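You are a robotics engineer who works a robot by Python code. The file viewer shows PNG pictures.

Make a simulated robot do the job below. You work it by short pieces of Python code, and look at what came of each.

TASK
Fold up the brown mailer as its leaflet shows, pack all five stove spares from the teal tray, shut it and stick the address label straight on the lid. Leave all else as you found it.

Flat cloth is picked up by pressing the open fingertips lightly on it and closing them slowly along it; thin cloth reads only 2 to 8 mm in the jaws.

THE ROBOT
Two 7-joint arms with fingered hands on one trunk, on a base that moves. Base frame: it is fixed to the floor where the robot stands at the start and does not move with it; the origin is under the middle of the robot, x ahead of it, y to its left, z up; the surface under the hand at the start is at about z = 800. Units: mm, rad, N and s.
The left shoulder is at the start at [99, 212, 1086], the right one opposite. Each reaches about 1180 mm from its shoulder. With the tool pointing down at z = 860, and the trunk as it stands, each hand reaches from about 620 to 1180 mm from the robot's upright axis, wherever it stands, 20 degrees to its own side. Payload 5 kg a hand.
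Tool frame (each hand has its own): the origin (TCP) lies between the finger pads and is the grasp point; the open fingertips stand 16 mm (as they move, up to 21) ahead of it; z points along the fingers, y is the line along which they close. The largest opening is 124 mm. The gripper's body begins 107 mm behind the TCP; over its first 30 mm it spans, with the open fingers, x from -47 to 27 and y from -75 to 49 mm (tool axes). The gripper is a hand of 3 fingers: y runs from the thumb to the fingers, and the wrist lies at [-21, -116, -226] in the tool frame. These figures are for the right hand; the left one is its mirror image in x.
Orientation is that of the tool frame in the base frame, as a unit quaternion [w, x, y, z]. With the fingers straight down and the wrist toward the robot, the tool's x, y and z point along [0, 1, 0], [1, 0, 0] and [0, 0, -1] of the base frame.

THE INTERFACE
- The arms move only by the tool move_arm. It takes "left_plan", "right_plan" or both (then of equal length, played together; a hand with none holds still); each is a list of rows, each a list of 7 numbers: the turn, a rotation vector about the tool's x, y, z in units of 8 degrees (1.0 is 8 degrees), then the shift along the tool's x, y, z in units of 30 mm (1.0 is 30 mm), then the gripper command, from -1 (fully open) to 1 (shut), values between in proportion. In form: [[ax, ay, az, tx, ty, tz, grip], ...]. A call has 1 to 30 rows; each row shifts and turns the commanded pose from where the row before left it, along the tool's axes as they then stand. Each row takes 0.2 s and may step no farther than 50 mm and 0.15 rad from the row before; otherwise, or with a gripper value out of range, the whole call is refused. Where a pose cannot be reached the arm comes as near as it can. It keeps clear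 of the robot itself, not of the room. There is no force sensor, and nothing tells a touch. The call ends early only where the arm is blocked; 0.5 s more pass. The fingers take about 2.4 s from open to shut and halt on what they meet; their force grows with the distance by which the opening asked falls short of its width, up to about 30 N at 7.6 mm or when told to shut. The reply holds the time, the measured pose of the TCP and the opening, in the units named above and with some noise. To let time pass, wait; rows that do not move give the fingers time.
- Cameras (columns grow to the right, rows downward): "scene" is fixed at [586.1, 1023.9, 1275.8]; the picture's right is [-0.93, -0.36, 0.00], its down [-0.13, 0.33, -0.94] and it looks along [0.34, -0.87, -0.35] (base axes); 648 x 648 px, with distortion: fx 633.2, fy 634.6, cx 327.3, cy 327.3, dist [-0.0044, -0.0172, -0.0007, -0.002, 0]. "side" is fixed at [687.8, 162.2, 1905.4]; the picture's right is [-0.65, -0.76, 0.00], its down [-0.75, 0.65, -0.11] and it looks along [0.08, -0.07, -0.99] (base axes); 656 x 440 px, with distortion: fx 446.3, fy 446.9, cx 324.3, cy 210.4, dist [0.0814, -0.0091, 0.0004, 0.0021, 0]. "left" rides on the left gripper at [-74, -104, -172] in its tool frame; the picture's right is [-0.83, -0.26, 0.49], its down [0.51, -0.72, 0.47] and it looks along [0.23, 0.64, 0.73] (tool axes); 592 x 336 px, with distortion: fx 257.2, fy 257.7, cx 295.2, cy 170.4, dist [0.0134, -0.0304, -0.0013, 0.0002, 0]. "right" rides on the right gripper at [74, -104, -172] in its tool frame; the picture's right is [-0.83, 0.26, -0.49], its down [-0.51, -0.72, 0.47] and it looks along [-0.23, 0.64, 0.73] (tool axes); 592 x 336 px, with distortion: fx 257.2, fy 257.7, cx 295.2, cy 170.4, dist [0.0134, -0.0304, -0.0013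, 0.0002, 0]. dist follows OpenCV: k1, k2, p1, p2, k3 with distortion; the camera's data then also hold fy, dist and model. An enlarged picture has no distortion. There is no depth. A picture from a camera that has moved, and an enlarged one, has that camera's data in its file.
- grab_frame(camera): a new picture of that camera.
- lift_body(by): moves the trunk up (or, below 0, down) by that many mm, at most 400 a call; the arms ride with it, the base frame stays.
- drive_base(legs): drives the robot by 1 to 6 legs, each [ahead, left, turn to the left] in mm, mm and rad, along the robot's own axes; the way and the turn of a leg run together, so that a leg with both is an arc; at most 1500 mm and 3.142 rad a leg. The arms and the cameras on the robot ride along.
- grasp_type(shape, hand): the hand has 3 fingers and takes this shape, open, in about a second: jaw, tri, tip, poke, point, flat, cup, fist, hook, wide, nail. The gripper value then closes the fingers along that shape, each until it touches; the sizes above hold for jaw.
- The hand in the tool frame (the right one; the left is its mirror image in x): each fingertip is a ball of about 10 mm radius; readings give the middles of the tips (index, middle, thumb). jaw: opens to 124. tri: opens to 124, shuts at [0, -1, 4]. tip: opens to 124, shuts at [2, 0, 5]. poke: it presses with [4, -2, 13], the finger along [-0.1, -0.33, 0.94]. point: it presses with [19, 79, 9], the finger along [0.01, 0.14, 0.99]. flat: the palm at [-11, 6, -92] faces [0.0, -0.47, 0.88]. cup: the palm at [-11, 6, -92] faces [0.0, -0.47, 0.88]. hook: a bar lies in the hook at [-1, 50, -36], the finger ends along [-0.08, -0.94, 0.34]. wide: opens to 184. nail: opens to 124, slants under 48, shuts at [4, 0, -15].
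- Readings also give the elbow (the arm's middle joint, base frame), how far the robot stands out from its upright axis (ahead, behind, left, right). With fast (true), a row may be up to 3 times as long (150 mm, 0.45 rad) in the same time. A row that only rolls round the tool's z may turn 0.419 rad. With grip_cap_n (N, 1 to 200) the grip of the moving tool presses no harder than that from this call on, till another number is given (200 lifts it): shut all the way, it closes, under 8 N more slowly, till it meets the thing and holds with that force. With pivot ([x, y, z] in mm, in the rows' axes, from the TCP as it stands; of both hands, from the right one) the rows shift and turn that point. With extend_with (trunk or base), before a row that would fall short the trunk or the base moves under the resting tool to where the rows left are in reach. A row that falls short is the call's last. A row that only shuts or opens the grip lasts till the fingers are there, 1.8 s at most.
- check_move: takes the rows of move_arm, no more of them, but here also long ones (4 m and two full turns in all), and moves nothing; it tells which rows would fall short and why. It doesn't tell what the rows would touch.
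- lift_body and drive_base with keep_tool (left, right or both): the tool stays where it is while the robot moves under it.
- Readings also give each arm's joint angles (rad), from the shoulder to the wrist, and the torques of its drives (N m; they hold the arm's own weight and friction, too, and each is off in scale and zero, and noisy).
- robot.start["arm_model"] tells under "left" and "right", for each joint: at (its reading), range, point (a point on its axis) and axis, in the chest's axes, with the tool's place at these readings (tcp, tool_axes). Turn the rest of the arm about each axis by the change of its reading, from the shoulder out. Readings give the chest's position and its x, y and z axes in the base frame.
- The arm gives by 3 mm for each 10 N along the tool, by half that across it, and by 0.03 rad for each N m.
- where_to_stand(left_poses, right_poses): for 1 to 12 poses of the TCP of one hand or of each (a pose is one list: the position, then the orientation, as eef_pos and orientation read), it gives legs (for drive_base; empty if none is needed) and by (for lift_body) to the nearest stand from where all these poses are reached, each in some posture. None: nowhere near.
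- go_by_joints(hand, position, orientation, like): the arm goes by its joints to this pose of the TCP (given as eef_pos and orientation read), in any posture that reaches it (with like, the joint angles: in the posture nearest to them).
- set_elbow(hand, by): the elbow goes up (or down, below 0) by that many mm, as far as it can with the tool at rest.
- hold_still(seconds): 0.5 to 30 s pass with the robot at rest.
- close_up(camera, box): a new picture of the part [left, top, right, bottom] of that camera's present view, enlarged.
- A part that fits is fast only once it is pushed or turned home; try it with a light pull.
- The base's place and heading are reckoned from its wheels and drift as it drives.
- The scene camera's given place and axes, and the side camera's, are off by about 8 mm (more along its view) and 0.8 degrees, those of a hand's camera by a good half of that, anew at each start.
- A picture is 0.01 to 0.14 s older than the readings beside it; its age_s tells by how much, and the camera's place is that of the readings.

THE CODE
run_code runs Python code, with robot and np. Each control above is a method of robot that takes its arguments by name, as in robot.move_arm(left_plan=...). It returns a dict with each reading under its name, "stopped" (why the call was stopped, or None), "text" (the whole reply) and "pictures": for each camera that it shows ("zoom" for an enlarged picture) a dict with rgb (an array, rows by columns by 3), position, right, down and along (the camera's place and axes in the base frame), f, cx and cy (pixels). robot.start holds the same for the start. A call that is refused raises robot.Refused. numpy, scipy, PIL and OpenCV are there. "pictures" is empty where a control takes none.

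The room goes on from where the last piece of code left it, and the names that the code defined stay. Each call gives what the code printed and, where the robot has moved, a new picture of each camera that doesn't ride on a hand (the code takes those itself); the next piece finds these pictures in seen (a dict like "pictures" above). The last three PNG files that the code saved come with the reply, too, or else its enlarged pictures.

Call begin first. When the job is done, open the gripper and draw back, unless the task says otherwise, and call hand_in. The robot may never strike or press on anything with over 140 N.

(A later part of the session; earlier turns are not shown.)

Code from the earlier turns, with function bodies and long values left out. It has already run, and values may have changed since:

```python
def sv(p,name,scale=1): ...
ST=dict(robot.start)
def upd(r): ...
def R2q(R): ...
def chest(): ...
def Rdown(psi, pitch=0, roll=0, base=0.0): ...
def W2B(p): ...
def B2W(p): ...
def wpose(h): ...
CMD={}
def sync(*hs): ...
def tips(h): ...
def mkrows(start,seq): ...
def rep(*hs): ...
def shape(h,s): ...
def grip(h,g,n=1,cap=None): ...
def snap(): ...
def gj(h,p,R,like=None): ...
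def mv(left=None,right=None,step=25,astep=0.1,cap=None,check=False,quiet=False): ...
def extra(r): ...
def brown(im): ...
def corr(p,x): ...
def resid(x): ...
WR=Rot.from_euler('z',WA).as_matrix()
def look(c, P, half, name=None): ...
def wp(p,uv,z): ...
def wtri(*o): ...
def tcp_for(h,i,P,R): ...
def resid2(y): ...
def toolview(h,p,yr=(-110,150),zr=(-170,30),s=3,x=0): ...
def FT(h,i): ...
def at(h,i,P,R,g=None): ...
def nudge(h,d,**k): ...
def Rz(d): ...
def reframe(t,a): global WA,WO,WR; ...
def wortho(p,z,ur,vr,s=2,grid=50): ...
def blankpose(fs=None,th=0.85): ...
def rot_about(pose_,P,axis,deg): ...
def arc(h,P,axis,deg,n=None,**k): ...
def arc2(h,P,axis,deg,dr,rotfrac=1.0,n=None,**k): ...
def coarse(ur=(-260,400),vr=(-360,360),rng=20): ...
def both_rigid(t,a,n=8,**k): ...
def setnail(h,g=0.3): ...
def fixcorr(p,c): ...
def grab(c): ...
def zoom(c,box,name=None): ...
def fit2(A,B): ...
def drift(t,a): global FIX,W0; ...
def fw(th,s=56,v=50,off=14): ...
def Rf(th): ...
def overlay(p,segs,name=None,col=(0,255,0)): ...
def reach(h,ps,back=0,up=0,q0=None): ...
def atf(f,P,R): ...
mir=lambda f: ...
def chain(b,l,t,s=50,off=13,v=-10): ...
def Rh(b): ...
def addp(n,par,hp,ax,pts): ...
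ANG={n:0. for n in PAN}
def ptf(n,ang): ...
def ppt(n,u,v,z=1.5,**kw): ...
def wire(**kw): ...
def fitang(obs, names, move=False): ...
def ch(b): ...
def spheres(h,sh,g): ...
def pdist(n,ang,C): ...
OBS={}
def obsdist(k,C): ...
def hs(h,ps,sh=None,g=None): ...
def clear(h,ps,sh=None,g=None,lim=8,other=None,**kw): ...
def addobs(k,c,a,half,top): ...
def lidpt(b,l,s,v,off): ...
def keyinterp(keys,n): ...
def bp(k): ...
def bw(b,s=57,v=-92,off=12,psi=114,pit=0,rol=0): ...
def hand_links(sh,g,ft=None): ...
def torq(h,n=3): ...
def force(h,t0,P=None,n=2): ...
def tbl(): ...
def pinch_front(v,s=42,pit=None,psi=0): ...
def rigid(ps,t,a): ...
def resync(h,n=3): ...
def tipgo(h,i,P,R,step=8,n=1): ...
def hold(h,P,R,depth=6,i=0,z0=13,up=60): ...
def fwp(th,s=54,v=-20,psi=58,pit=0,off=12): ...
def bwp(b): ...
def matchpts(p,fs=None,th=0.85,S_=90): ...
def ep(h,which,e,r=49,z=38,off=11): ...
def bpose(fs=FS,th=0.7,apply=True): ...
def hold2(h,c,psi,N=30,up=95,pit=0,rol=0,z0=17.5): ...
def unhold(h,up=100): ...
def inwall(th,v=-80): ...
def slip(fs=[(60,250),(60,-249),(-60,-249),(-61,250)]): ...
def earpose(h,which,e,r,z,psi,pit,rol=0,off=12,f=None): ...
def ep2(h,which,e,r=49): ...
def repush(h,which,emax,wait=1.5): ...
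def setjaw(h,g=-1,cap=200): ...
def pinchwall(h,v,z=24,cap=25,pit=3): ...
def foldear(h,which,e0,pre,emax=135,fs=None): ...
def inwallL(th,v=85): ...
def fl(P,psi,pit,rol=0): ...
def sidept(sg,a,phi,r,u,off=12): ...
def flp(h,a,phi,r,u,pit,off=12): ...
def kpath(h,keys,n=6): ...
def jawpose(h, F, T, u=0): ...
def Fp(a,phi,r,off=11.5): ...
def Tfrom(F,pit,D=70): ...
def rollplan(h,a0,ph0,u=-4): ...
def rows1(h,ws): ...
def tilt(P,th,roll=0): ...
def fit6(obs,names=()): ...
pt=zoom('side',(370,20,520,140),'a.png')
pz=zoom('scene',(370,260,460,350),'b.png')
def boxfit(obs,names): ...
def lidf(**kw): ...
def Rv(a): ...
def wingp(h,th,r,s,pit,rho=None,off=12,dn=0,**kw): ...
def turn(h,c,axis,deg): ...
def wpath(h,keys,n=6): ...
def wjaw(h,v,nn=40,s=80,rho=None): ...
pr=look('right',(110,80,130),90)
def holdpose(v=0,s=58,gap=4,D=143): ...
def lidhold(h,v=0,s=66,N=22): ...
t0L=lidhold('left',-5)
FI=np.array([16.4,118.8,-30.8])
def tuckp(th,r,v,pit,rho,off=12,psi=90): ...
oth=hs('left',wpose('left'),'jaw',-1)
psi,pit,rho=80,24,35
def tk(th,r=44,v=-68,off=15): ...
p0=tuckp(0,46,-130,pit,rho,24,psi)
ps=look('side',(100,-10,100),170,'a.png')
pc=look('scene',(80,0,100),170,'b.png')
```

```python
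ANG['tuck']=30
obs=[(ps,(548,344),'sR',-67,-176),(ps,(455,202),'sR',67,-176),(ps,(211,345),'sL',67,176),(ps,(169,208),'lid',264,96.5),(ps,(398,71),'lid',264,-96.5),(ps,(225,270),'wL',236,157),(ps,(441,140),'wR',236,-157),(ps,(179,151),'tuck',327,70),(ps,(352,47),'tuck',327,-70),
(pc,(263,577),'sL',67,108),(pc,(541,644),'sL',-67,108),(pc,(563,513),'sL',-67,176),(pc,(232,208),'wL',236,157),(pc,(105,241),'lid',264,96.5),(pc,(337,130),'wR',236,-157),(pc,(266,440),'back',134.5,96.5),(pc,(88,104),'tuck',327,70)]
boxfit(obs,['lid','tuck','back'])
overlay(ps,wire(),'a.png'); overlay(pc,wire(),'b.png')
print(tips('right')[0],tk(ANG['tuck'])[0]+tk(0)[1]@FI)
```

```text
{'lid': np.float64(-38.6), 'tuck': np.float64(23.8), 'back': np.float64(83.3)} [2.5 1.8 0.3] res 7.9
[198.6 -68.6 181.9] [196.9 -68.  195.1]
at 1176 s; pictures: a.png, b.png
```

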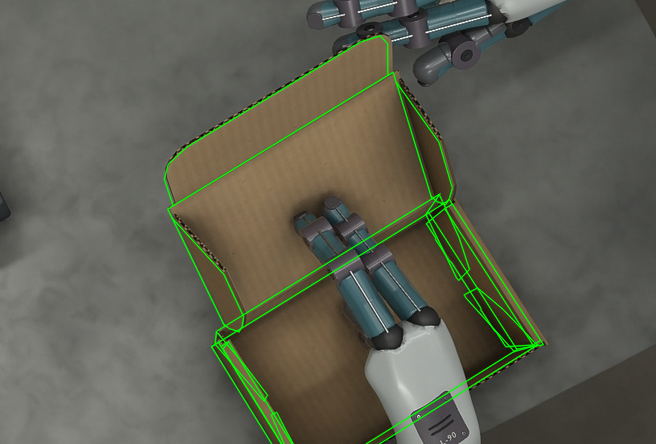

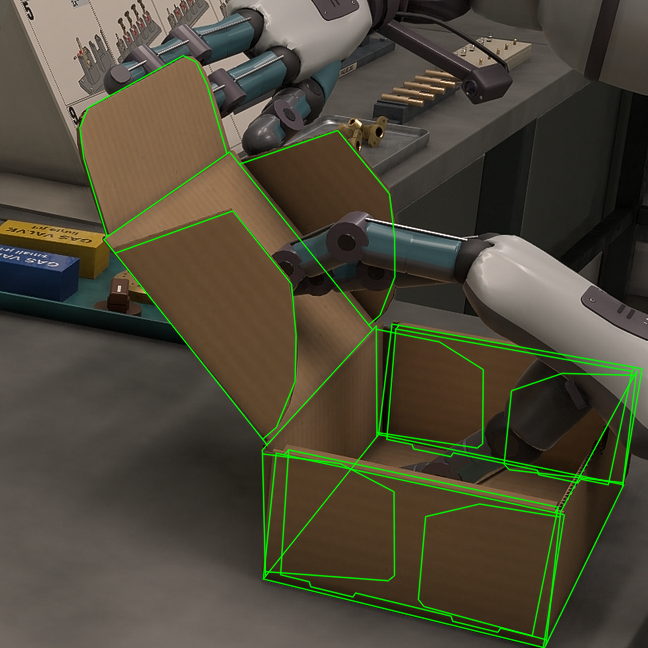

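```python
def tk2(th,r,back,lid,v=-68,off=14):
    P=ppt('tuck',264+r,v,1.5-off,tuck=th,back=back,lid=lid); return atf(FI,P,Rv(rho)@Rdown(psi,pit))
def lin(K,n): 
    K=np.array(K,float); return [a+(b-a)*(i+1)/m for a,b in zip(K[:-1],K[1:]) for m in [max(1,int(abs(b[0]-a[0])/n))] for i in range(m)]
TK=[(26,33,83.3,-38.6),(45,40,84,-41),(70,43,85,-44),(100,44,86.5,-48)]
for k in TK: p=tk2(*k); print(p[0]+p[1]@FI,clear('right',p,lim=10,tuck=k[0],back=k[2],lid=k[3]))
mv(right=[tk2(*k) for k in lin(TK[:3],4)],step=4)
ps=look('side',(100,-10,100),170); overlay(ps,wire(tuck=70,back=85,lid=-44),'a.png')
pc=look('scene',(80,0,100),170); overlay(pc,wire(tuck=70,back=85,lid=-44),'b.png')
rep('left'); print(ST['right_fingertips'])
```

```text
[191.  -68.  186.1] I2-tuck:-4 I3-tuck:2
[184.2 -68.  196.4] I2-tuck:-4 I3-tuck:2
[168.3 -68.  198.9] I2-tuck:-2 I3-tuck:2
[148.8 -68.  189.1] I2-tuck:0 I3-tuck:2
right tcp [ 213.1 -164.   136.6] err [1.3 1.3 0.7] aerr [-0.2  0.3 -0.9] w 0.2 tips [[170.8, -63.6, 201.6], [199.4, -57.9, 217.7], [132.1, -115.0, 178.6]]
left tcp [62.1 -4.7 61. ] err [-3.7 -0.1 13.5] aerr [-0.1 -1.7 -0.2] w 107.4 tips [[106.9, -13.4, 116.3], [107.3, 11.0, 112.9], [32.9, -8.6, 14.2]]
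[[16.1, 121.8, -31.8], [-14.9, 131.2, -24.3], [50.8, 69.1, -58.0]]
at 1181 s; pictures: scene, side, a.png, b.png
```

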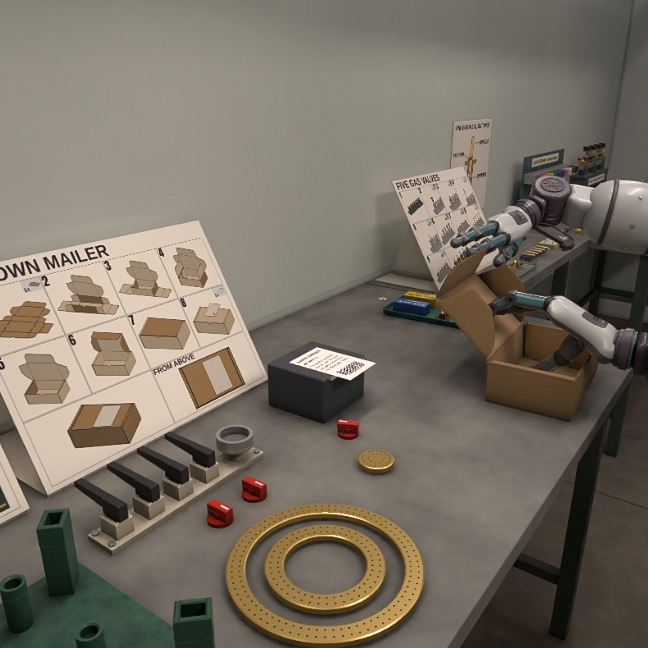

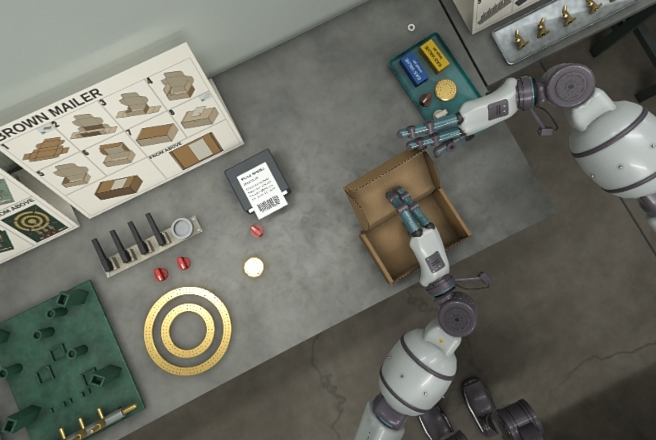

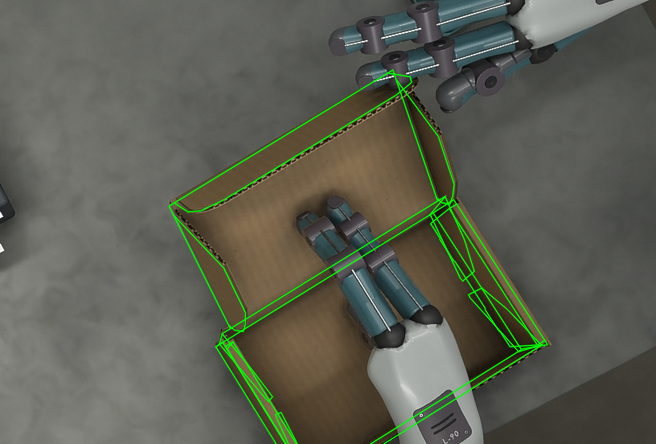

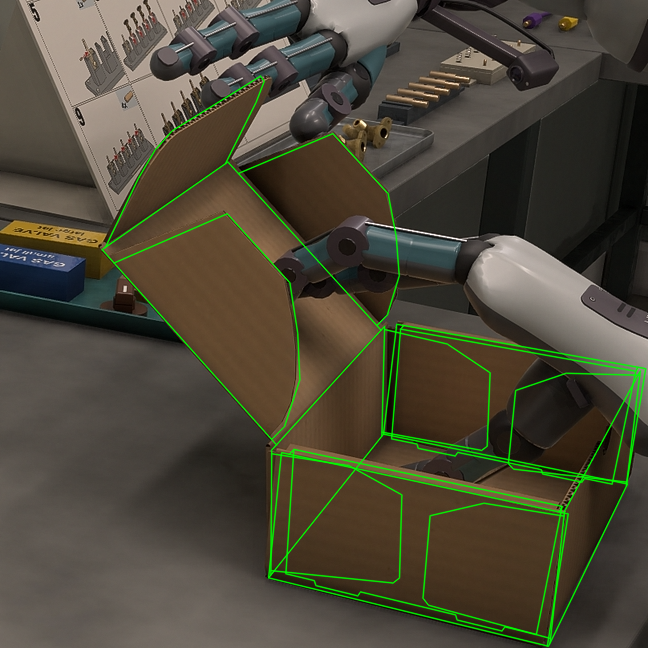

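```python
TK=[(70,43,85,-44),(99,44,86,-47)]
mv(right=[tk2(*k) for k in lin(TK,4)],step=4)
grip('right',-1,8)
ps=look('side',(100,-10,100),170); overlay(ps,wire(tuck=100,back=86,lid=-47),'a.png')
pc=look('scene',(80,0,100),170); overlay(pc,wire(tuck=100,back=86,lid=-47),'b.png')
rep('left'); print(ST['right_fingertips'])
```

```text
right tcp [ 193.4 -163.5  130. ] err [1.  1.9 2.8] aerr [ 0.2  0.3 -0.4] w 0.2 tips [[151.0, -65.5, 192.8], [178.8, -57.9, 211.6], [112.1, -115.3, 172.2]]
left tcp [61.6 -5.5 57.1] err [-4.3 -0.9  9.6] aerr [-0.4  0.6 -0.4] w 105.1 tips [[108.5, -14.1, 110.6], [109.1, 10.2, 109.6], [34.0, -8.9, 14.2]]
[[16.3, 118.9, -30.6], [-14.9, 131.2, -24.3], [50.8, 69.1, -58.0]]
at 1187 s; pictures: scene, side, a.png, b.png
```

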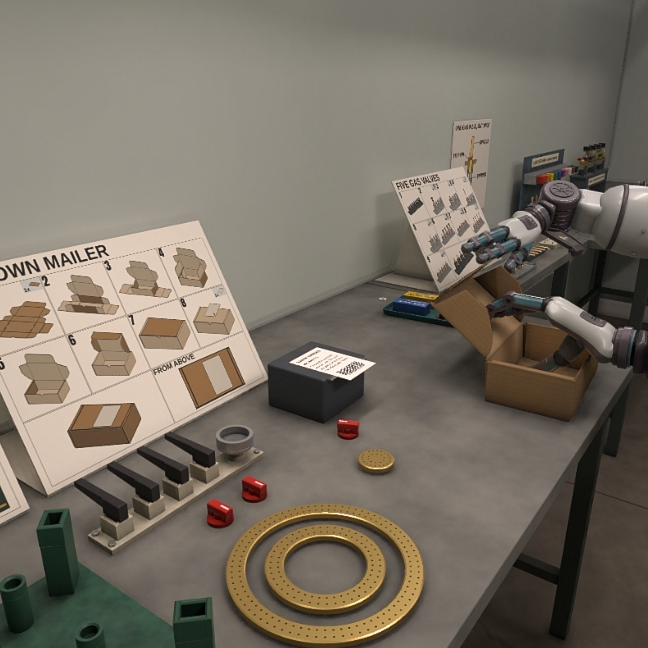

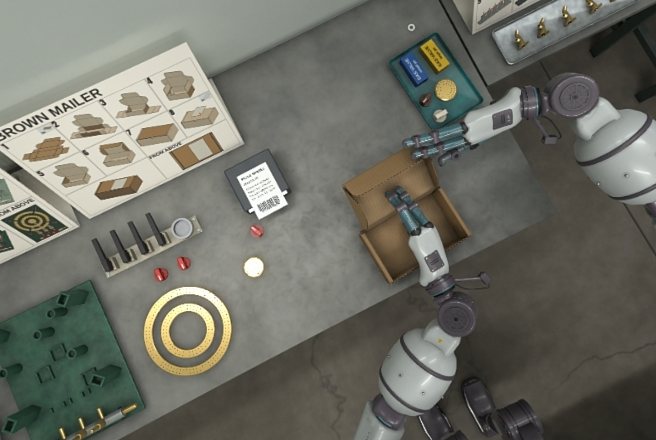

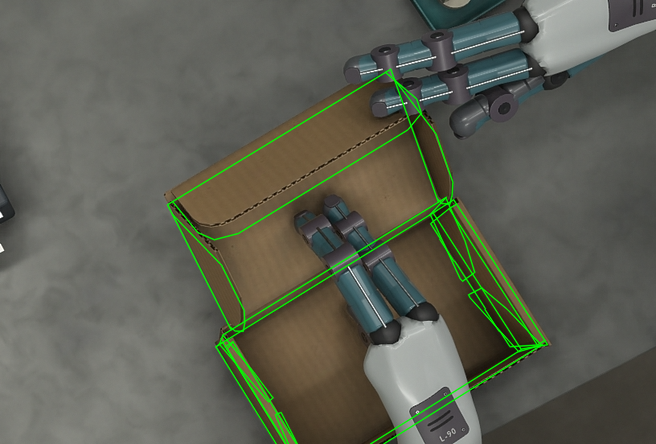

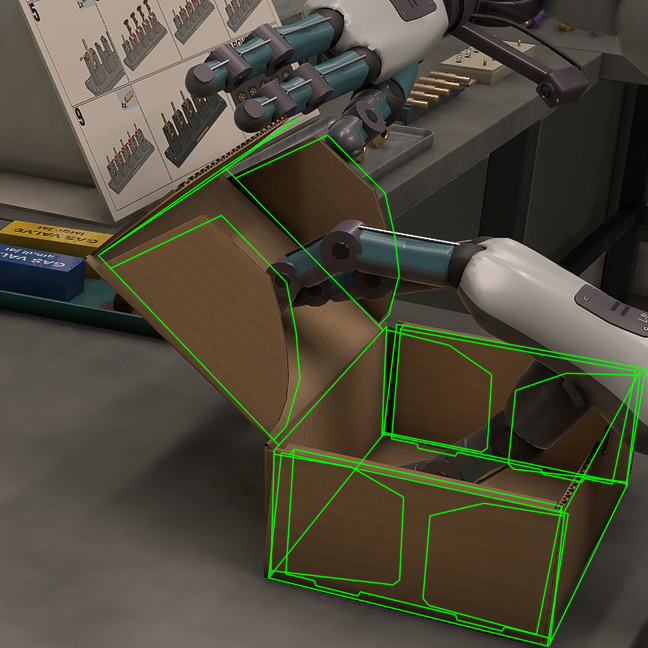

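```python
TK=[(99,44,86,-47),(45,44,86,-50)]
mv(right=[tk2(*k) for k in lin(TK,4)],step=4)
nudge('right',(5,-70,0),quiet=True)
nudge('right',(-100,-60,70),quiet=True)
c=CMD['left']; pa=wpose('left')[0]
mv(left=[(np.r_[c[0][0]-3,c[0][1],pa[2]+2],None)],step=3)
mv(left=[(CMD['left'][0]+[0,0,15],None)],step=5,quiet=True)
mv(left=[(CMD['left'][0]+[-35,0,100],None)],quiet=True)
mv(left=[((-30,150,240),Rdown(-30,30)),((-60,330,300),Rdown(-45,15))],quiet=True)
ps=look('side',(70,0,60),170,'a.png')
pc=look('scene',(60,0,90),170,'b.png')
```

```text
right tcp [ 241.5 -163.9  121.8] err [ 0.9  1.5 -1.5] aerr [-0.1 -0.  -0.3] w 0.2 tips [[198.8, -66.1, 184.5], [226.4, -58.0, 202.9], [159.9, -115.7, 163.4]]
left tcp [63.2 -4.1 62.3] err [0.4 0.5 3.2] aerr [-0.3 -0.1 -0.1] w 109.5 tips [[109.6, -12.5, 116.4], [112.2, 11.3, 115.6], [32.2, -8.5, 13.7]]
at 1204 s; pictures: scene, side, a.png, b.png
```

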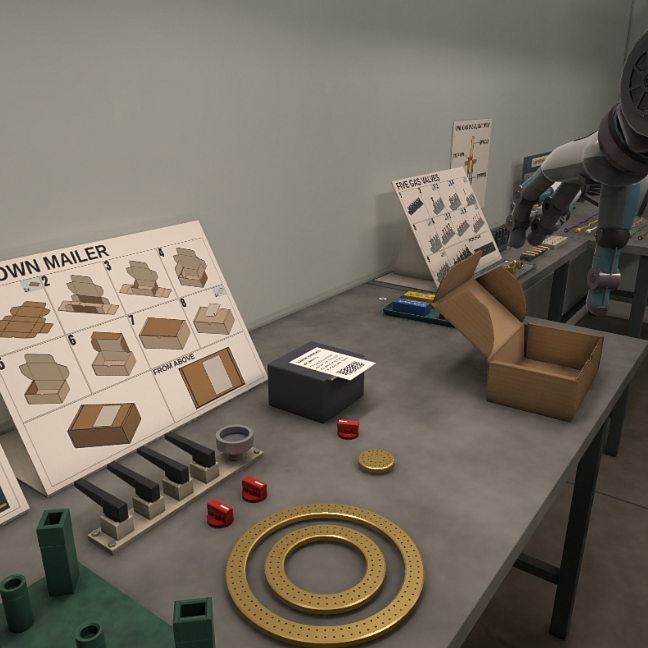

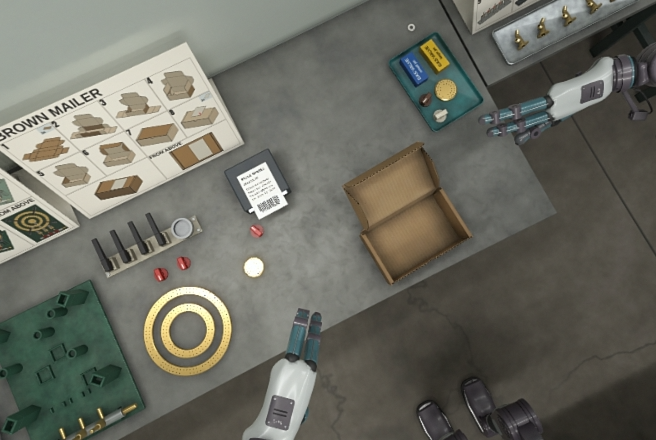

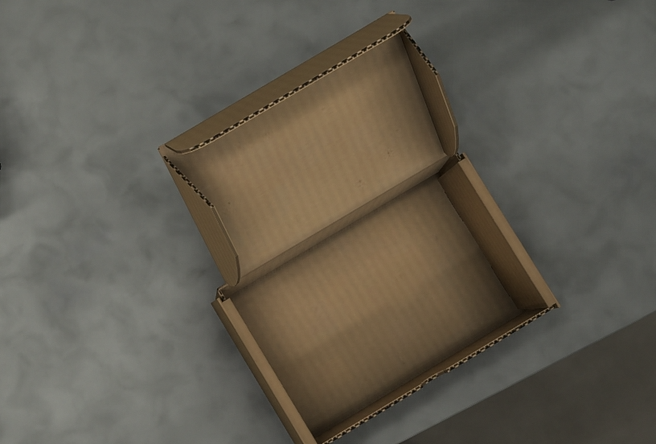

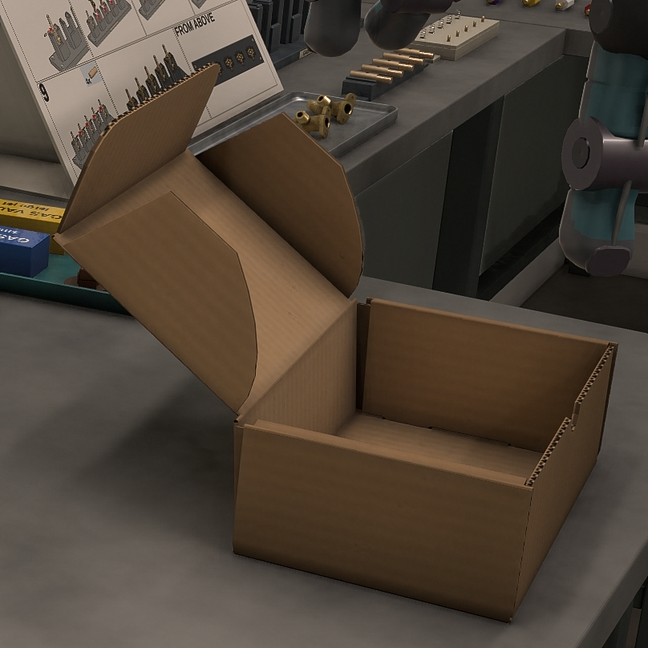

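```python
ANG['tuck']=65
obs=[(ps,(559,306),'sR',-67,-176),(ps,(465,155),'sR',67,-176),(ps,(211,303),'sL',67,176),(ps,(158,150),'lid',264,96.5),(ps,(393,11),'lid',264,-96.5),(ps,(214,208),'wL',236,157),(ps,(438,75),'wR',236,-157),(ps,(191,149),'tuck',327,70),(ps,(385,34),'tuck',327,-70),
(pc,(233,552),'sL',67,108),(pc,(511,619),'sL',-67,108),(pc,(531,489),'sL',-67,176),(pc,(171,191),'wL',236,157),(pc,(55,238),'lid',264,96.5),(pc,(283,111),'wR',236,-157),(pc,(236,420),'back',134.5,96.5),(pc,(616,344),'sR',-67,-176)]
boxfit(obs,['lid','tuck','back','wL','wR'])
overlay(ps,wire(),'a.png')
setjaw('right',-0.2)
print(wp(pt,(335,255),18),wp(pt,(315,345),25),wp(pt,(213,172),30),wp(pt,(290,130),30))
mv(right=[((250,-330,170),Rdown(70,10))])
pr=grab('right'); sv(pr,'b.png')
```

```text
{'lid': np.float64(-47.0), 'tuck': np.float64(70.8), 'back': np.float64(83.4), 'wL': np.float64(99.8), 'wR': np.float64(93.0)} [-1.8  1.3 -0.5] res 16.1
right [[9.3, 46.1, 5.0], [-16.0, 47.6, 5.0], [0.5, -48.9, 4.0]]
[ 269.  -271.1   18. ] [ 222.1 -222.9   25. ] [ 357.6 -226.7   30. ] [ 355.9 -286.9   30. ]
STOPPED None ['right hand out of reach, approached as far as the arm can: row 7 (row 7: the arm is stretched; short by 9.0 mm and 0.052 rad)']
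right tcp [ 229.  -322.1  175.2] err [-21.    7.9   5.2] aerr [ 2.  -8.1  2.7] w 75.3 tips [[233.2, -275.4, 180.7], [257.5, -281.5, 184.2], [217.9, -365.4, 160.1]]
Traceback (most recent call last):
  File "code166", line 8, in <module>
    mv(right=[((250,-330,170),Rdown(70,10))])
    ~~^^^^^^^^^^^^^^^^^^^^^^^^^^^^^^^^^^^^^^^
  File "code13", line 23, in mv
    print('STOPPED',r['stopped'],ex); rep(*W.keys()); sync(*W.keys()); raise RuntimeError('stopped')
                                                                       ^^^^^^^^^^^^^^^^^^^^^^^^^^^^^
RuntimeError: stopped
at 1219 s; pictures: scene, side, a.png
```

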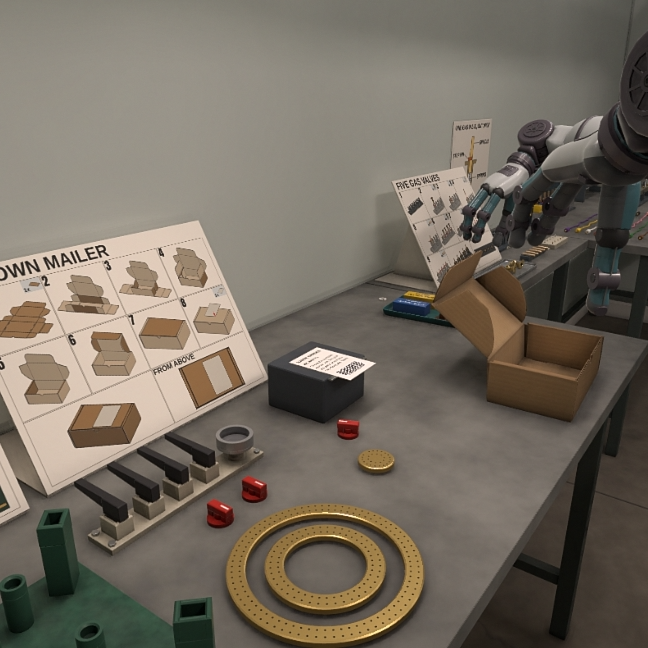

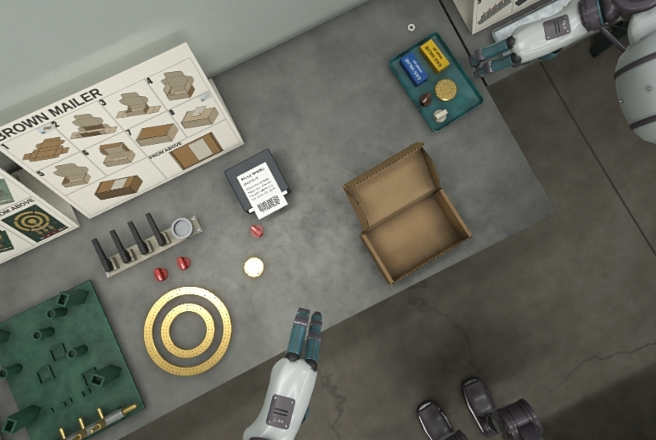

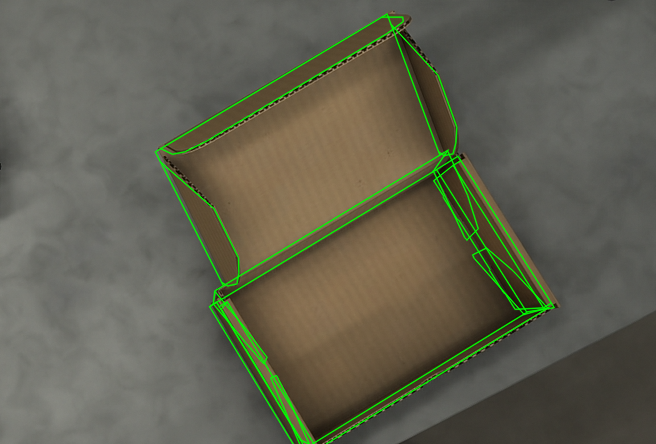

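```python
pr=grab('right'); sv(pr,'a.png')
prz=look('right',(310,-250,10),110,'b.png')
pn=zoom('scene',(370,150,540,320),'c.png')
print({k:v for k,v in ST.items() if 'base' in k or 'stand' in k or 'chest' in k})
```

```text
{'stands out': [1045.0, 278.0, 751.0, 571.0], 'chest position': [-74.8, 158.7, 1190.9], 'chest axes': [[0.8266, -0.2193, -0.5183], [0.2564, 0.9666, 0.0], [0.501, -0.1329, 0.8552]]}
at 1222 s; pictures: a.png, b.png, c.png
```

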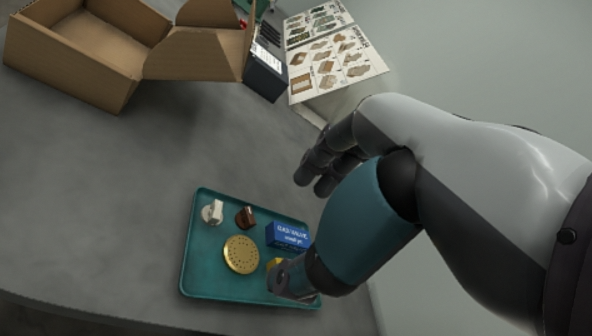

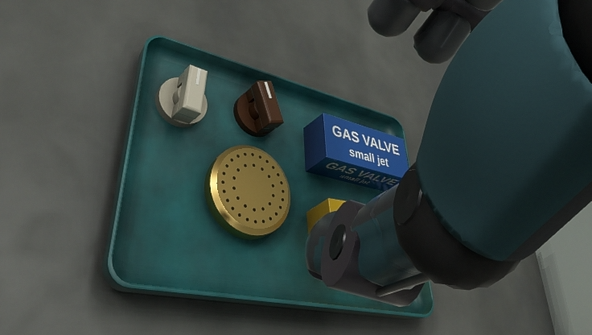

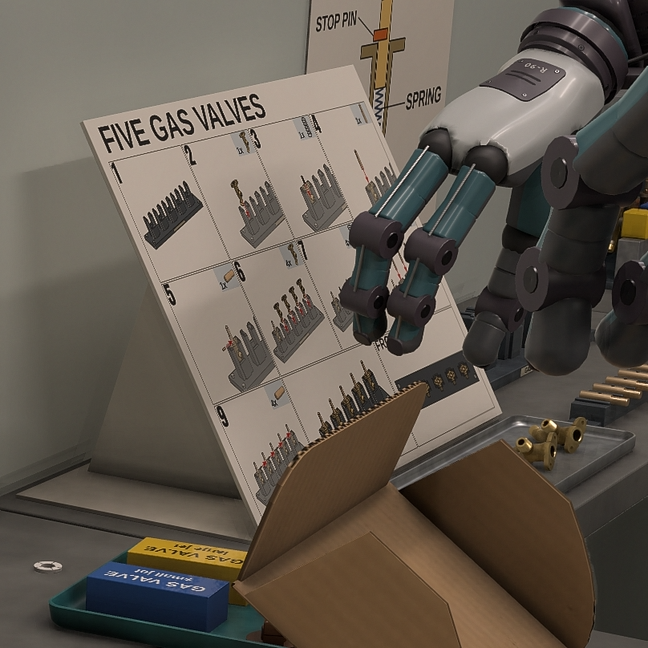

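```python
print('leaflet bottom',wp(pt,(427,56),0),wp(pt,(590,0),0), wp(pn,(502,413),0))
print('blue top near-left',wtri((pt,(229,236)),(prz,(323,114)),(pz,(392,338))))
print('blue top near-right',wtri((pt,(270,209)),(prz,(327,157)),(pz,(433,309))))
print('blue top far-left',wtri((pt,(165,143)),(pz,(163,298))))
print('blue top far-right',wtri((pt,(206,116)),(pz,(212,272))))
print('blue bottom near-left',wtri((pt,(222,247)),(prz,(304,127)),(pz,(391,406))))
print('yel top near-left',wtri((pt,(306,189)),(prz,(328,198)),(pz,(469,287))))
print('yel top near-right',wtri((pt,(347,161)),(pz,(502,257))))
print('yel top far-left',wtri((pt,(237,98)),(pz,(241,252))))
print('yel top far-right',wtri((pt,(278,71)),(pz,(276,226))))
print('cap',wtri((pt,(336,254)),(prz,(253,189))))
print('white bar top ends',wtri((pt,(301,355)),(prz,(200,68))),wtri((pt,(339,333)),(prz,(192,112))))
print('brown bar top ends',wtri((pt,(253,302)),(prz,(265,82))),wtri((pt,(277,269)),(prz,(275,123))))
print('white skirt',wtri((pt,(312,352)),(prz,(183,101))),'brown skirt',wtri((pt,(259,294)),(prz,(255,113))))
print('rim',wtri((pt,(297,411)),(prz,(150,39))),wtri((pt,(471,300)),(prz,(116,281))),wtri((pt,(122,156)),(pz,(93,350))))
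```

```text
leaflet bottom [ 360.4 -411.4    0. ] [ 336.2 -531.5    0. ] [ 331.4 -842.7    0. ]
blue top near-left (array([ 317.1, -214.8,   26.7]), [2.2, 2.3, 0.2])
blue top near-right (array([ 318. , -248. ,   27.2]), [1.5, 2.2, 0.9])
blue top far-left (array([ 392.6, -210.7,   27.6]), [0.4, 0.4])
blue top far-right (array([ 393.5, -245.3,   26.9]), [0.9, 0.9])
blue bottom near-left (array([ 316.8, -214.5,    5. ]), [1.1, 1.9, 1.1])
yel top near-left (array([ 317.4, -276.2,   26.9]), [1.4, 2.1, 0.8])
yel top near-right (array([ 318.7, -309.4,   27.2]), [0.3, 0.3])
yel top far-left (array([ 394.1, -269.9,   26.8]), [0.3, 0.3])
yel top far-right (array([ 396.7, -304.1,   26.2]), [0.2, 0.2])
cap (array([ 271.7, -274.7,   13.9]), [1.8, 1.8])
white bar top ends (array([ 223.5, -211.8,   25.7]), [2.5, 2.5]) (array([ 223.1, -242.4,   23.6]), [2.1, 2.1])
brown bar top ends (array([ 270.7, -204.3,   25.1]), [2.3, 2.3]) (array([ 281.5, -231.2,   22.4]), [1.5, 1.5])
white skirt (array([ 223.5, -226. ,    8. ]), [2.0, 2.0]) brown skirt (array([ 275.8, -217.3,    7. ]), [1.3, 1.3])
rim (array([ 194.1, -193.3,   13.2]), [2.5, 2.5]) (array([ 198.9, -335.6,   14.6]), [3.3, 3.3]) (array([ 403.8, -185.2,   15.5]), [0.6, 0.6])
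at 1222 s; pictures: none, as the robot has not moved
```

```python
print(ST.keys())
IT=dict(blue=((355.3,-229.7),92.6),yel=((356.7,-289.9),94.3),cap=((271,-274),90),white=((223,-226.5),-1),brown=((276,-217.5),22))
def gp(c,psi,z,pit=0,roll=0,x=-3):
    R=Rdown(psi,pit,roll); return (np.array([c[0],c[1],z])-R@[x,0,4.5],R)
picks=[gp(*IT['blue'],18),gp(*IT['blue'],110),gp(*IT['yel'],18),gp(*IT['yel'],110),gp(*IT['cap'],14),gp(*IT['white'],19),gp(*IT['brown'],19)]
places=[gp((0,-230),90,120),gp((10,36),90,120),gp((10,36),90,18),gp((-20,-45),90,19)]
for b in(-100,-150,-200,-250):
    print(b,[reach('right',[p],back=b)[0][0] for p in picks],[reach('right',[p],back=b)[0][0] for p in places])
gw=lambda w:(40.5-(w+20)/2)/31
for name,p,w in(('blue',gp((10,36),90,18),42),('yel',gp((10,-24),90,18),42),('yel',gp((10,4),90,18),42),('k1',gp((25,-45),90,19),22),('k2',gp((-20,-45),90,19),22)):
    print(name,gw(w),clear('right',p,'jaw',gw(w),lim=15))
r=robot.where_to_stand(right_poses=[list(map(float,W2B(p[0])))+R2q(WR@p[1]) for p in picks+places]); print(r['text'])
```

```text
dict_keys(['stopped', 'text', 'time', 'left_eef_pos', 'left_orientation', 'left_gripper_width', 'left_shape', 'left_fingertips', 'left_joint angles', 'left_joint torques', 'left_elbow', 'right_eef_pos', 'right_orientation', 'right_gripper_width', 'right_shape', 'right_fingertips', 'right_joint angles', 'right_joint torques', 'right_elbow', 'trunk travel left (down, up)', 'robot x, y, heading', 'stands out', 'chest position', 'chest axes', 'pictures', 'arm_model', "left joints allow a turn about the tool's z of", "right joints allow a turn about the tool's z of", 'right hand out of reach, approached as far as the arm can', 'left hand out of reach, approached as far as the arm can'])
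-100 ['X70', 'X61', 'X88', 'X80', '0.41', '0.93', '1.08'] ['0.66', '0.68', '0.72', '0.62']
-150 ['X20', 'X10', 'X38', 'X30', '0.53', '0.80', '1.04'] ['0.58', '0.54', '0.58', '0.48']
-200 ['0.50', '0.45', '0.42', '0.37', '0.59', '0.66', '0.88'] ['0.45', '0.41', '0.45', '0.36']
-250 ['0.56', '0.51', '0.50', '0.45', '0.63', '0.52', '0.72'] ['0.32', '0.28', '0.33', '0.23']
blue 0.3064516129032258 M1-eBL:-12 M2-eBL:-12 M1-iL:-9 M2-iL:-9 M1-pL:-4 I1-iL:-3 I2-eFL:-3 I2-iL:-3 M2-pL:-3
yel 0.3064516129032258 I3-floor:5 M3-floor:5 T3-floor:5 I3-table:8 M3-table:8 T3-table:8 M2-floor:13
yel 0.3064516129032258 I3-floor:5 M3-floor:5 T3-floor:5 I3-table:8 M3-table:8 T3-table:8 M2-floor:13
k1 0.6290322580645161 T2-eBR:1 T1-iR:2 T1-pR:3 T2-iR:4 T1-eBR:5 T2-pR:5 T3-floor:5 I3-floor:6 M3-floor:6
k2 0.6290322580645161 T1-iR:2 T1-pR:3 T2-eFR:3 T2-iR:4 T2-pR:5 T3-floor:5 I3-floor:6 M3-floor:6 T1-eFR:6
legs: [[300.0, -150.0, 0.0], [0.0, 0.0, 0.262]]
by: 0.0
at 1224 s; pictures: scene, side
```

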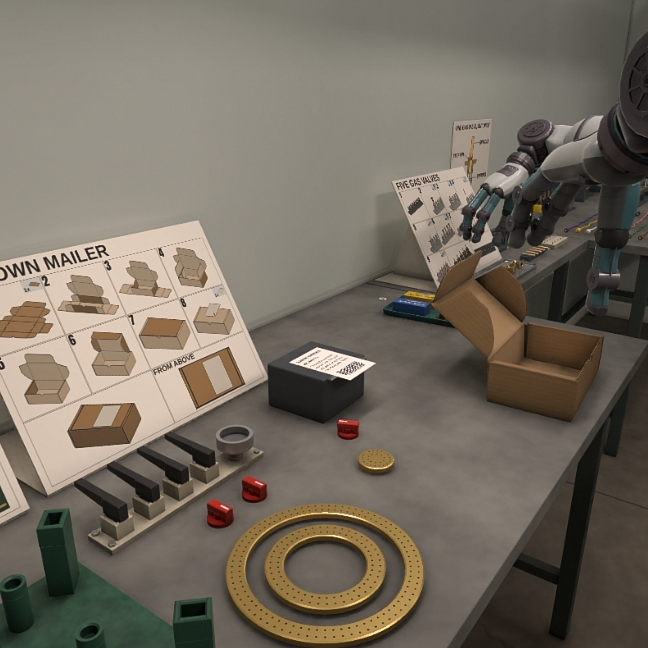

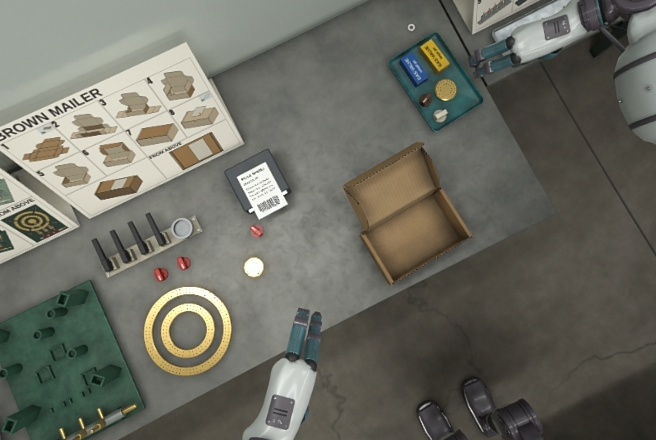

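```python
addobs('leaf2',(420,-630),-6,(70,220),300)
mv(right=[((20,-300,210),Rdown(80,0))],left=[((-130,330,300),Rdown(-45,15))],quiet=True)
print(ST['robot x, y, heading'],B2W((*ST['robot x, y, heading'][:2],800)))
r=upd(robot.drive_base(legs=[[205,0,0]])); print(r['stopped'],ST['robot x, y, heading']); sync('left','right'); rep()
pr=look('right',(310,-250,10),110,'a.png')
pr0=grab('right'); overlay(pr0,wire(),'b.png')
```

```text
[-136.9, 174.3, -0.261] [-749.5   66.7    0. ]
None [63.6, 123.3, -0.264]
left tcp [ 77.5 314.4 298.4] err [0. 0. 0.] aerr [0. 0. 0.] w 116.9 tips [[120.8, 259.3, 313.7], [138.8, 275.1, 311.9], [28.4, 364.1, 278.0]]
right tcp [ 225.3 -315.5  213.2] err [0. 0. 0.] aerr [0. 0. 0.] w 75.3 tips [[224.6, -268.5, 208.3], [249.7, -271.6, 208.2], [217.3, -361.8, 209.5]]
at 1232 s; pictures: scene, side, a.png, b.png
```

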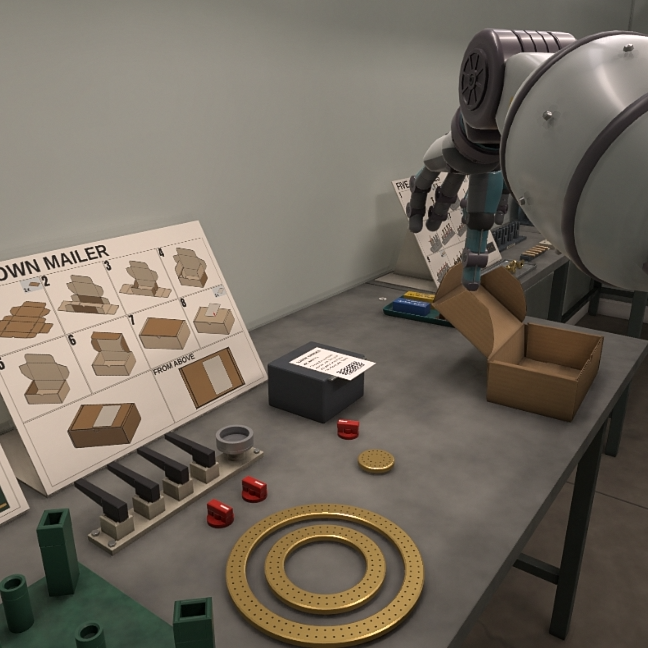

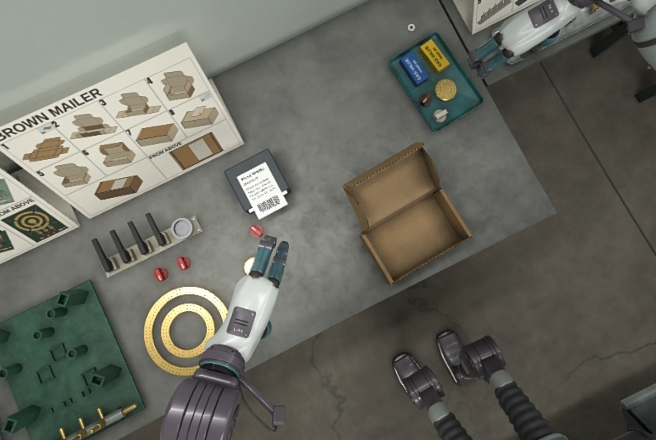

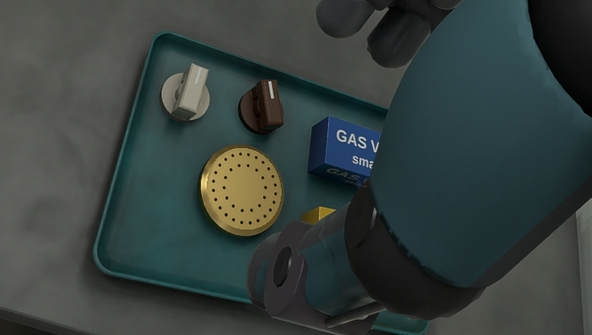

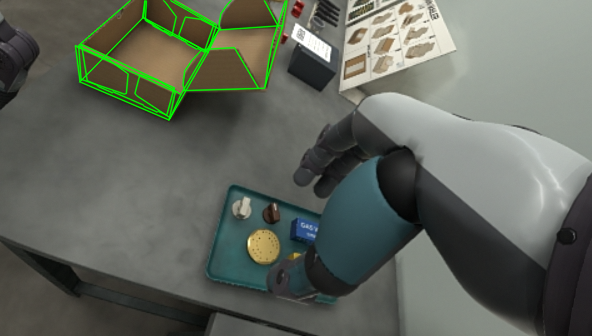

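```python
for nme,a,b,z in(('cap',(253,189),(242,190),13.9),('blue nl',(323,114),(329,117),27),('blue nr',(327,157),(326,160),27),('white',(200,68),(201,67),25.5),('brown',(265,82),(269,81),25),('rim',(150,39),(164,33),14),('rim2',(116,281),(98,268),14.6)):
    print(nme,wp(prz,a,z),wp(pr,b,z))
for nme,a,z in(('cap',(336,254),13.9),('blue nl',(229,236),27),('blue nr',(270,209),27),('white',(301,355),25.5),('brown',(253,302),25)): print(nme,wp(pt,a,z))
```

```text
cap [ 273.7 -275.    13.9] [ 272.8 -276.4   13.9]
blue nl [ 319.5 -215.4   27. ] [ 320.  -216.5   27. ]
blue nr [ 320.9 -247.8   27. ] [ 321.3 -246.7   27. ]
white [ 226.1 -211.8   25.5] [ 226.5 -212.8   25.5]
brown [ 273.3 -204.4   25. ] [ 273.6 -205.2   25. ]
rim [ 196.5 -194.1   14. ] [ 200.4 -192.2   14. ]
rim2 [ 202.3 -336.1   14.6] [ 202.  -337.2   14.6]
cap [ 270.  -273.8   13.9]
blue nl [ 315.1 -213.3   27. ]
blue nr [ 316.8 -247.    27. ]
white [ 221.1 -211.    25.5]
brown [ 268.5 -203.3   25. ]
at 1232 s; pictures: none, as the robot has not moved
```

```python
h='right'
IT=dict(blue=((356.5,-230),92.6),yel=((358,-290.2),94.3),cap=((272,-275),90),white=((224.5,-227),-1),brown=((277,-218),22))
def gpick(k,z,roll=0,pit=0): return gp(*IT[k],z,pit,roll)
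mv(left=[((-40,400,300),Rdown(-50,15))],quiet=True)
grip(h,gw(43),2); print(ST['right_fingertips'],ST['right_gripper_width'])
for z in(110,18): print(reach(h,[gpick('blue',z)])[0],clear(h,gpick('yel',z),lim=40))
mv(right=[gpick('blue',110)]); resync(h,2)
mv(right=[gpick('blue',46)],step=12)
pr=look('right',(356,-230,25),60,'a.png')
pz=look('scene',(356,-240,40),70,'b.png')
ps=look('side',(356,-240,30),90,'c.png')
```

```text
[[8.6, 31.3, 5.4], [-15.2, 31.3, 3.8], [0.4, -32.2, 2.5]] 43.8
['0.45'] wrist-leaf2:-14 cam-leaf2:31 palm-leaf2:39
['0.51'] wrist-leaf2:-46 I2-tray:-12 M2-tray:-12 T2-tray:-11 I3-tray:-10 M3-tray:-10 T3-tray:-10 I3-table:8 M3-table:8
right tcp [ 353.2 -230.5  112.7] err [-0.3 -0.4 -1.8] aerr [ 0.2  0.1 -0. ] w 43.9 tips [[343.2, -199.6, 107.4], [366.1, -198.5, 108.7], [354.2, -262.7, 110.1]]
right tcp [ 352.6 -232.1   50.9] err [-0.9 -2.   0.4] aerr [-0.3 -0.   0.1] w 43.9 tips [[342.5, -201.3, 45.3], [365.4, -200.1, 46.6], [353.7, -264.3, 48.6]]
at 1243 s; pictures: scene, side, a.png, b.png, c.png
```

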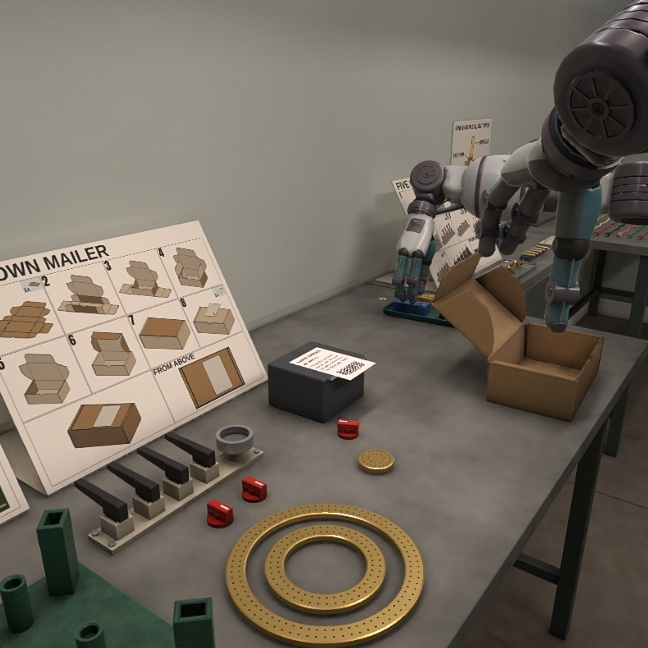

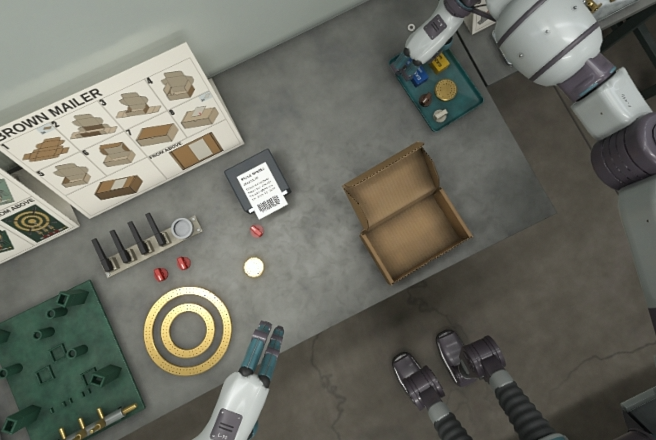

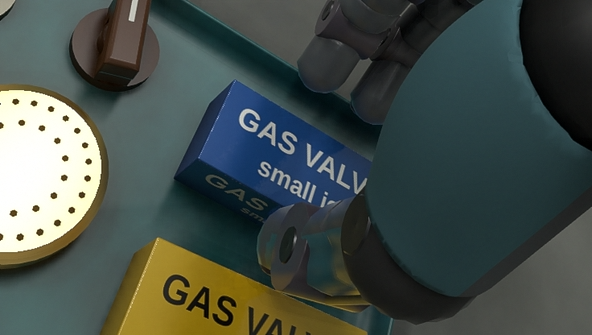

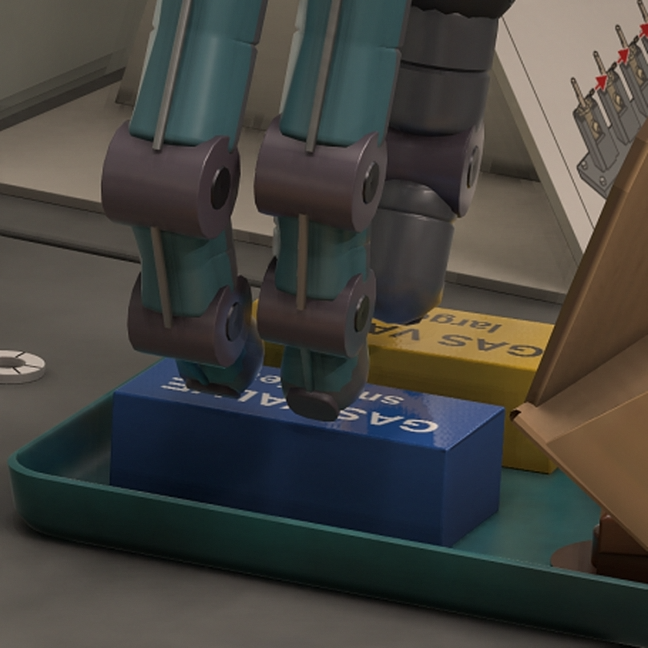

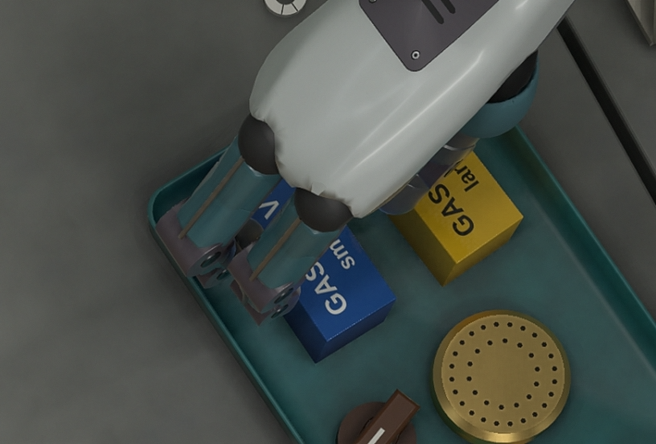

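```python
print(wp(pr,(236,80),27),wp(pr,(199,156),27),wp(pr,(157,238),27),wp(pr,(372,162),27))
a=wp(pn,(83,92),100); b=wp(pn,(83,92),300); top=a+(b-a)*(-405-a[1])/(b[1]-a[1]); print('leaflet top-left',top)
B0=np.array([360,-411,0.]); e=np.array([-25,-430,0.]); e/=np.linalg.norm(e); nn=np.cross(e,top-B0); nn/=np.linalg.norm(nn); nn*=-np.sign(nn[0]); print(nn)
for k,z,ro in(('blue',18,0),('yel',18,0),('yel',18,-10),('yel',18,10)):
    p=gpick(k,z,ro); wr=p[0]+p[1]@[-21,-116,-226]; _,q,el=reach(h,[p]); print(k,ro,wr,(wr-B0)@nn,el,(el-B0)@nn)
```

```text
[ 321.3 -213.5   27. ] [ 321.5 -246.2   27. ] [ 321.1 -275.8   27. ] [ 382.7 -212.4   27. ]
leaflet top-left [ 501.3 -405.   284.1]
[-0.9  0.1  0.4]
blue 0 [ 379.7 -345.1  248.5] 96.09000875844829 [ -61.7 -373.2  268.4] 498.36974501806543
yel 0 [ 384.6 -404.5  248.5] 88.61143035034253 [ -55.3 -367.6  282.8] 499.3092985810386
yel -10 [ 344.5 -407.5  248.1] 124.23519966080319 [ -97.9 -426.   252.8] 521.0509579038758
yel 10 [ 424.3 -401.5  241.9] 50.36411581466739 [ -28.3 -310.9  302.7] 486.96768236235044
at 1243 s; pictures: none, as the robot has not moved
```

```python
del OBS['leaf2']
mv(right=[gp((357,-228.8),92,18)],step=6)
grip(h,1,1,cap=10); grip(h,1,3); rep(h)
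mv(right=[(CMD[h][0]+[0,0,15],None)],step=5,quiet=True)
mv(right=[(CMD[h][0]+[0,0,80],None)],step=15)
pr=look('right',CMD[h][0],70,'a.png')
pz=look('scene',(356,-240,70),90,'b.png')
```

```text
right tcp [ 352.4 -229.6   22.8] err [-1.6 -0.7  0.3] aerr [-0.2  0.1  0.1] w 44.0 tips [[342.7, -198.7, 17.3], [365.5, -197.8, 19.1], [353.2, -261.8, 20.4]]
right tcp [ 354.1 -232.7   21.7] err [ 0.1 -3.8 -0.8] aerr [-0.4  0.1  0.1] w 31.6 tips [[343.5, -208.8, 16.2], [367.8, -207.4, 17.6], [355.7, -258.7, 18.4]]
right tcp [ 352.4 -230.3  118.5] err [-1.6 -1.4  1. ] aerr [-0.4  0.1  0.1] w 31.6 tips [[341.8, -206.5, 113.0], [366.1, -205.0, 114.4], [354.0, -256.4, 115.2]]
at 1251 s; pictures: scene, side, a.png, b.png
```

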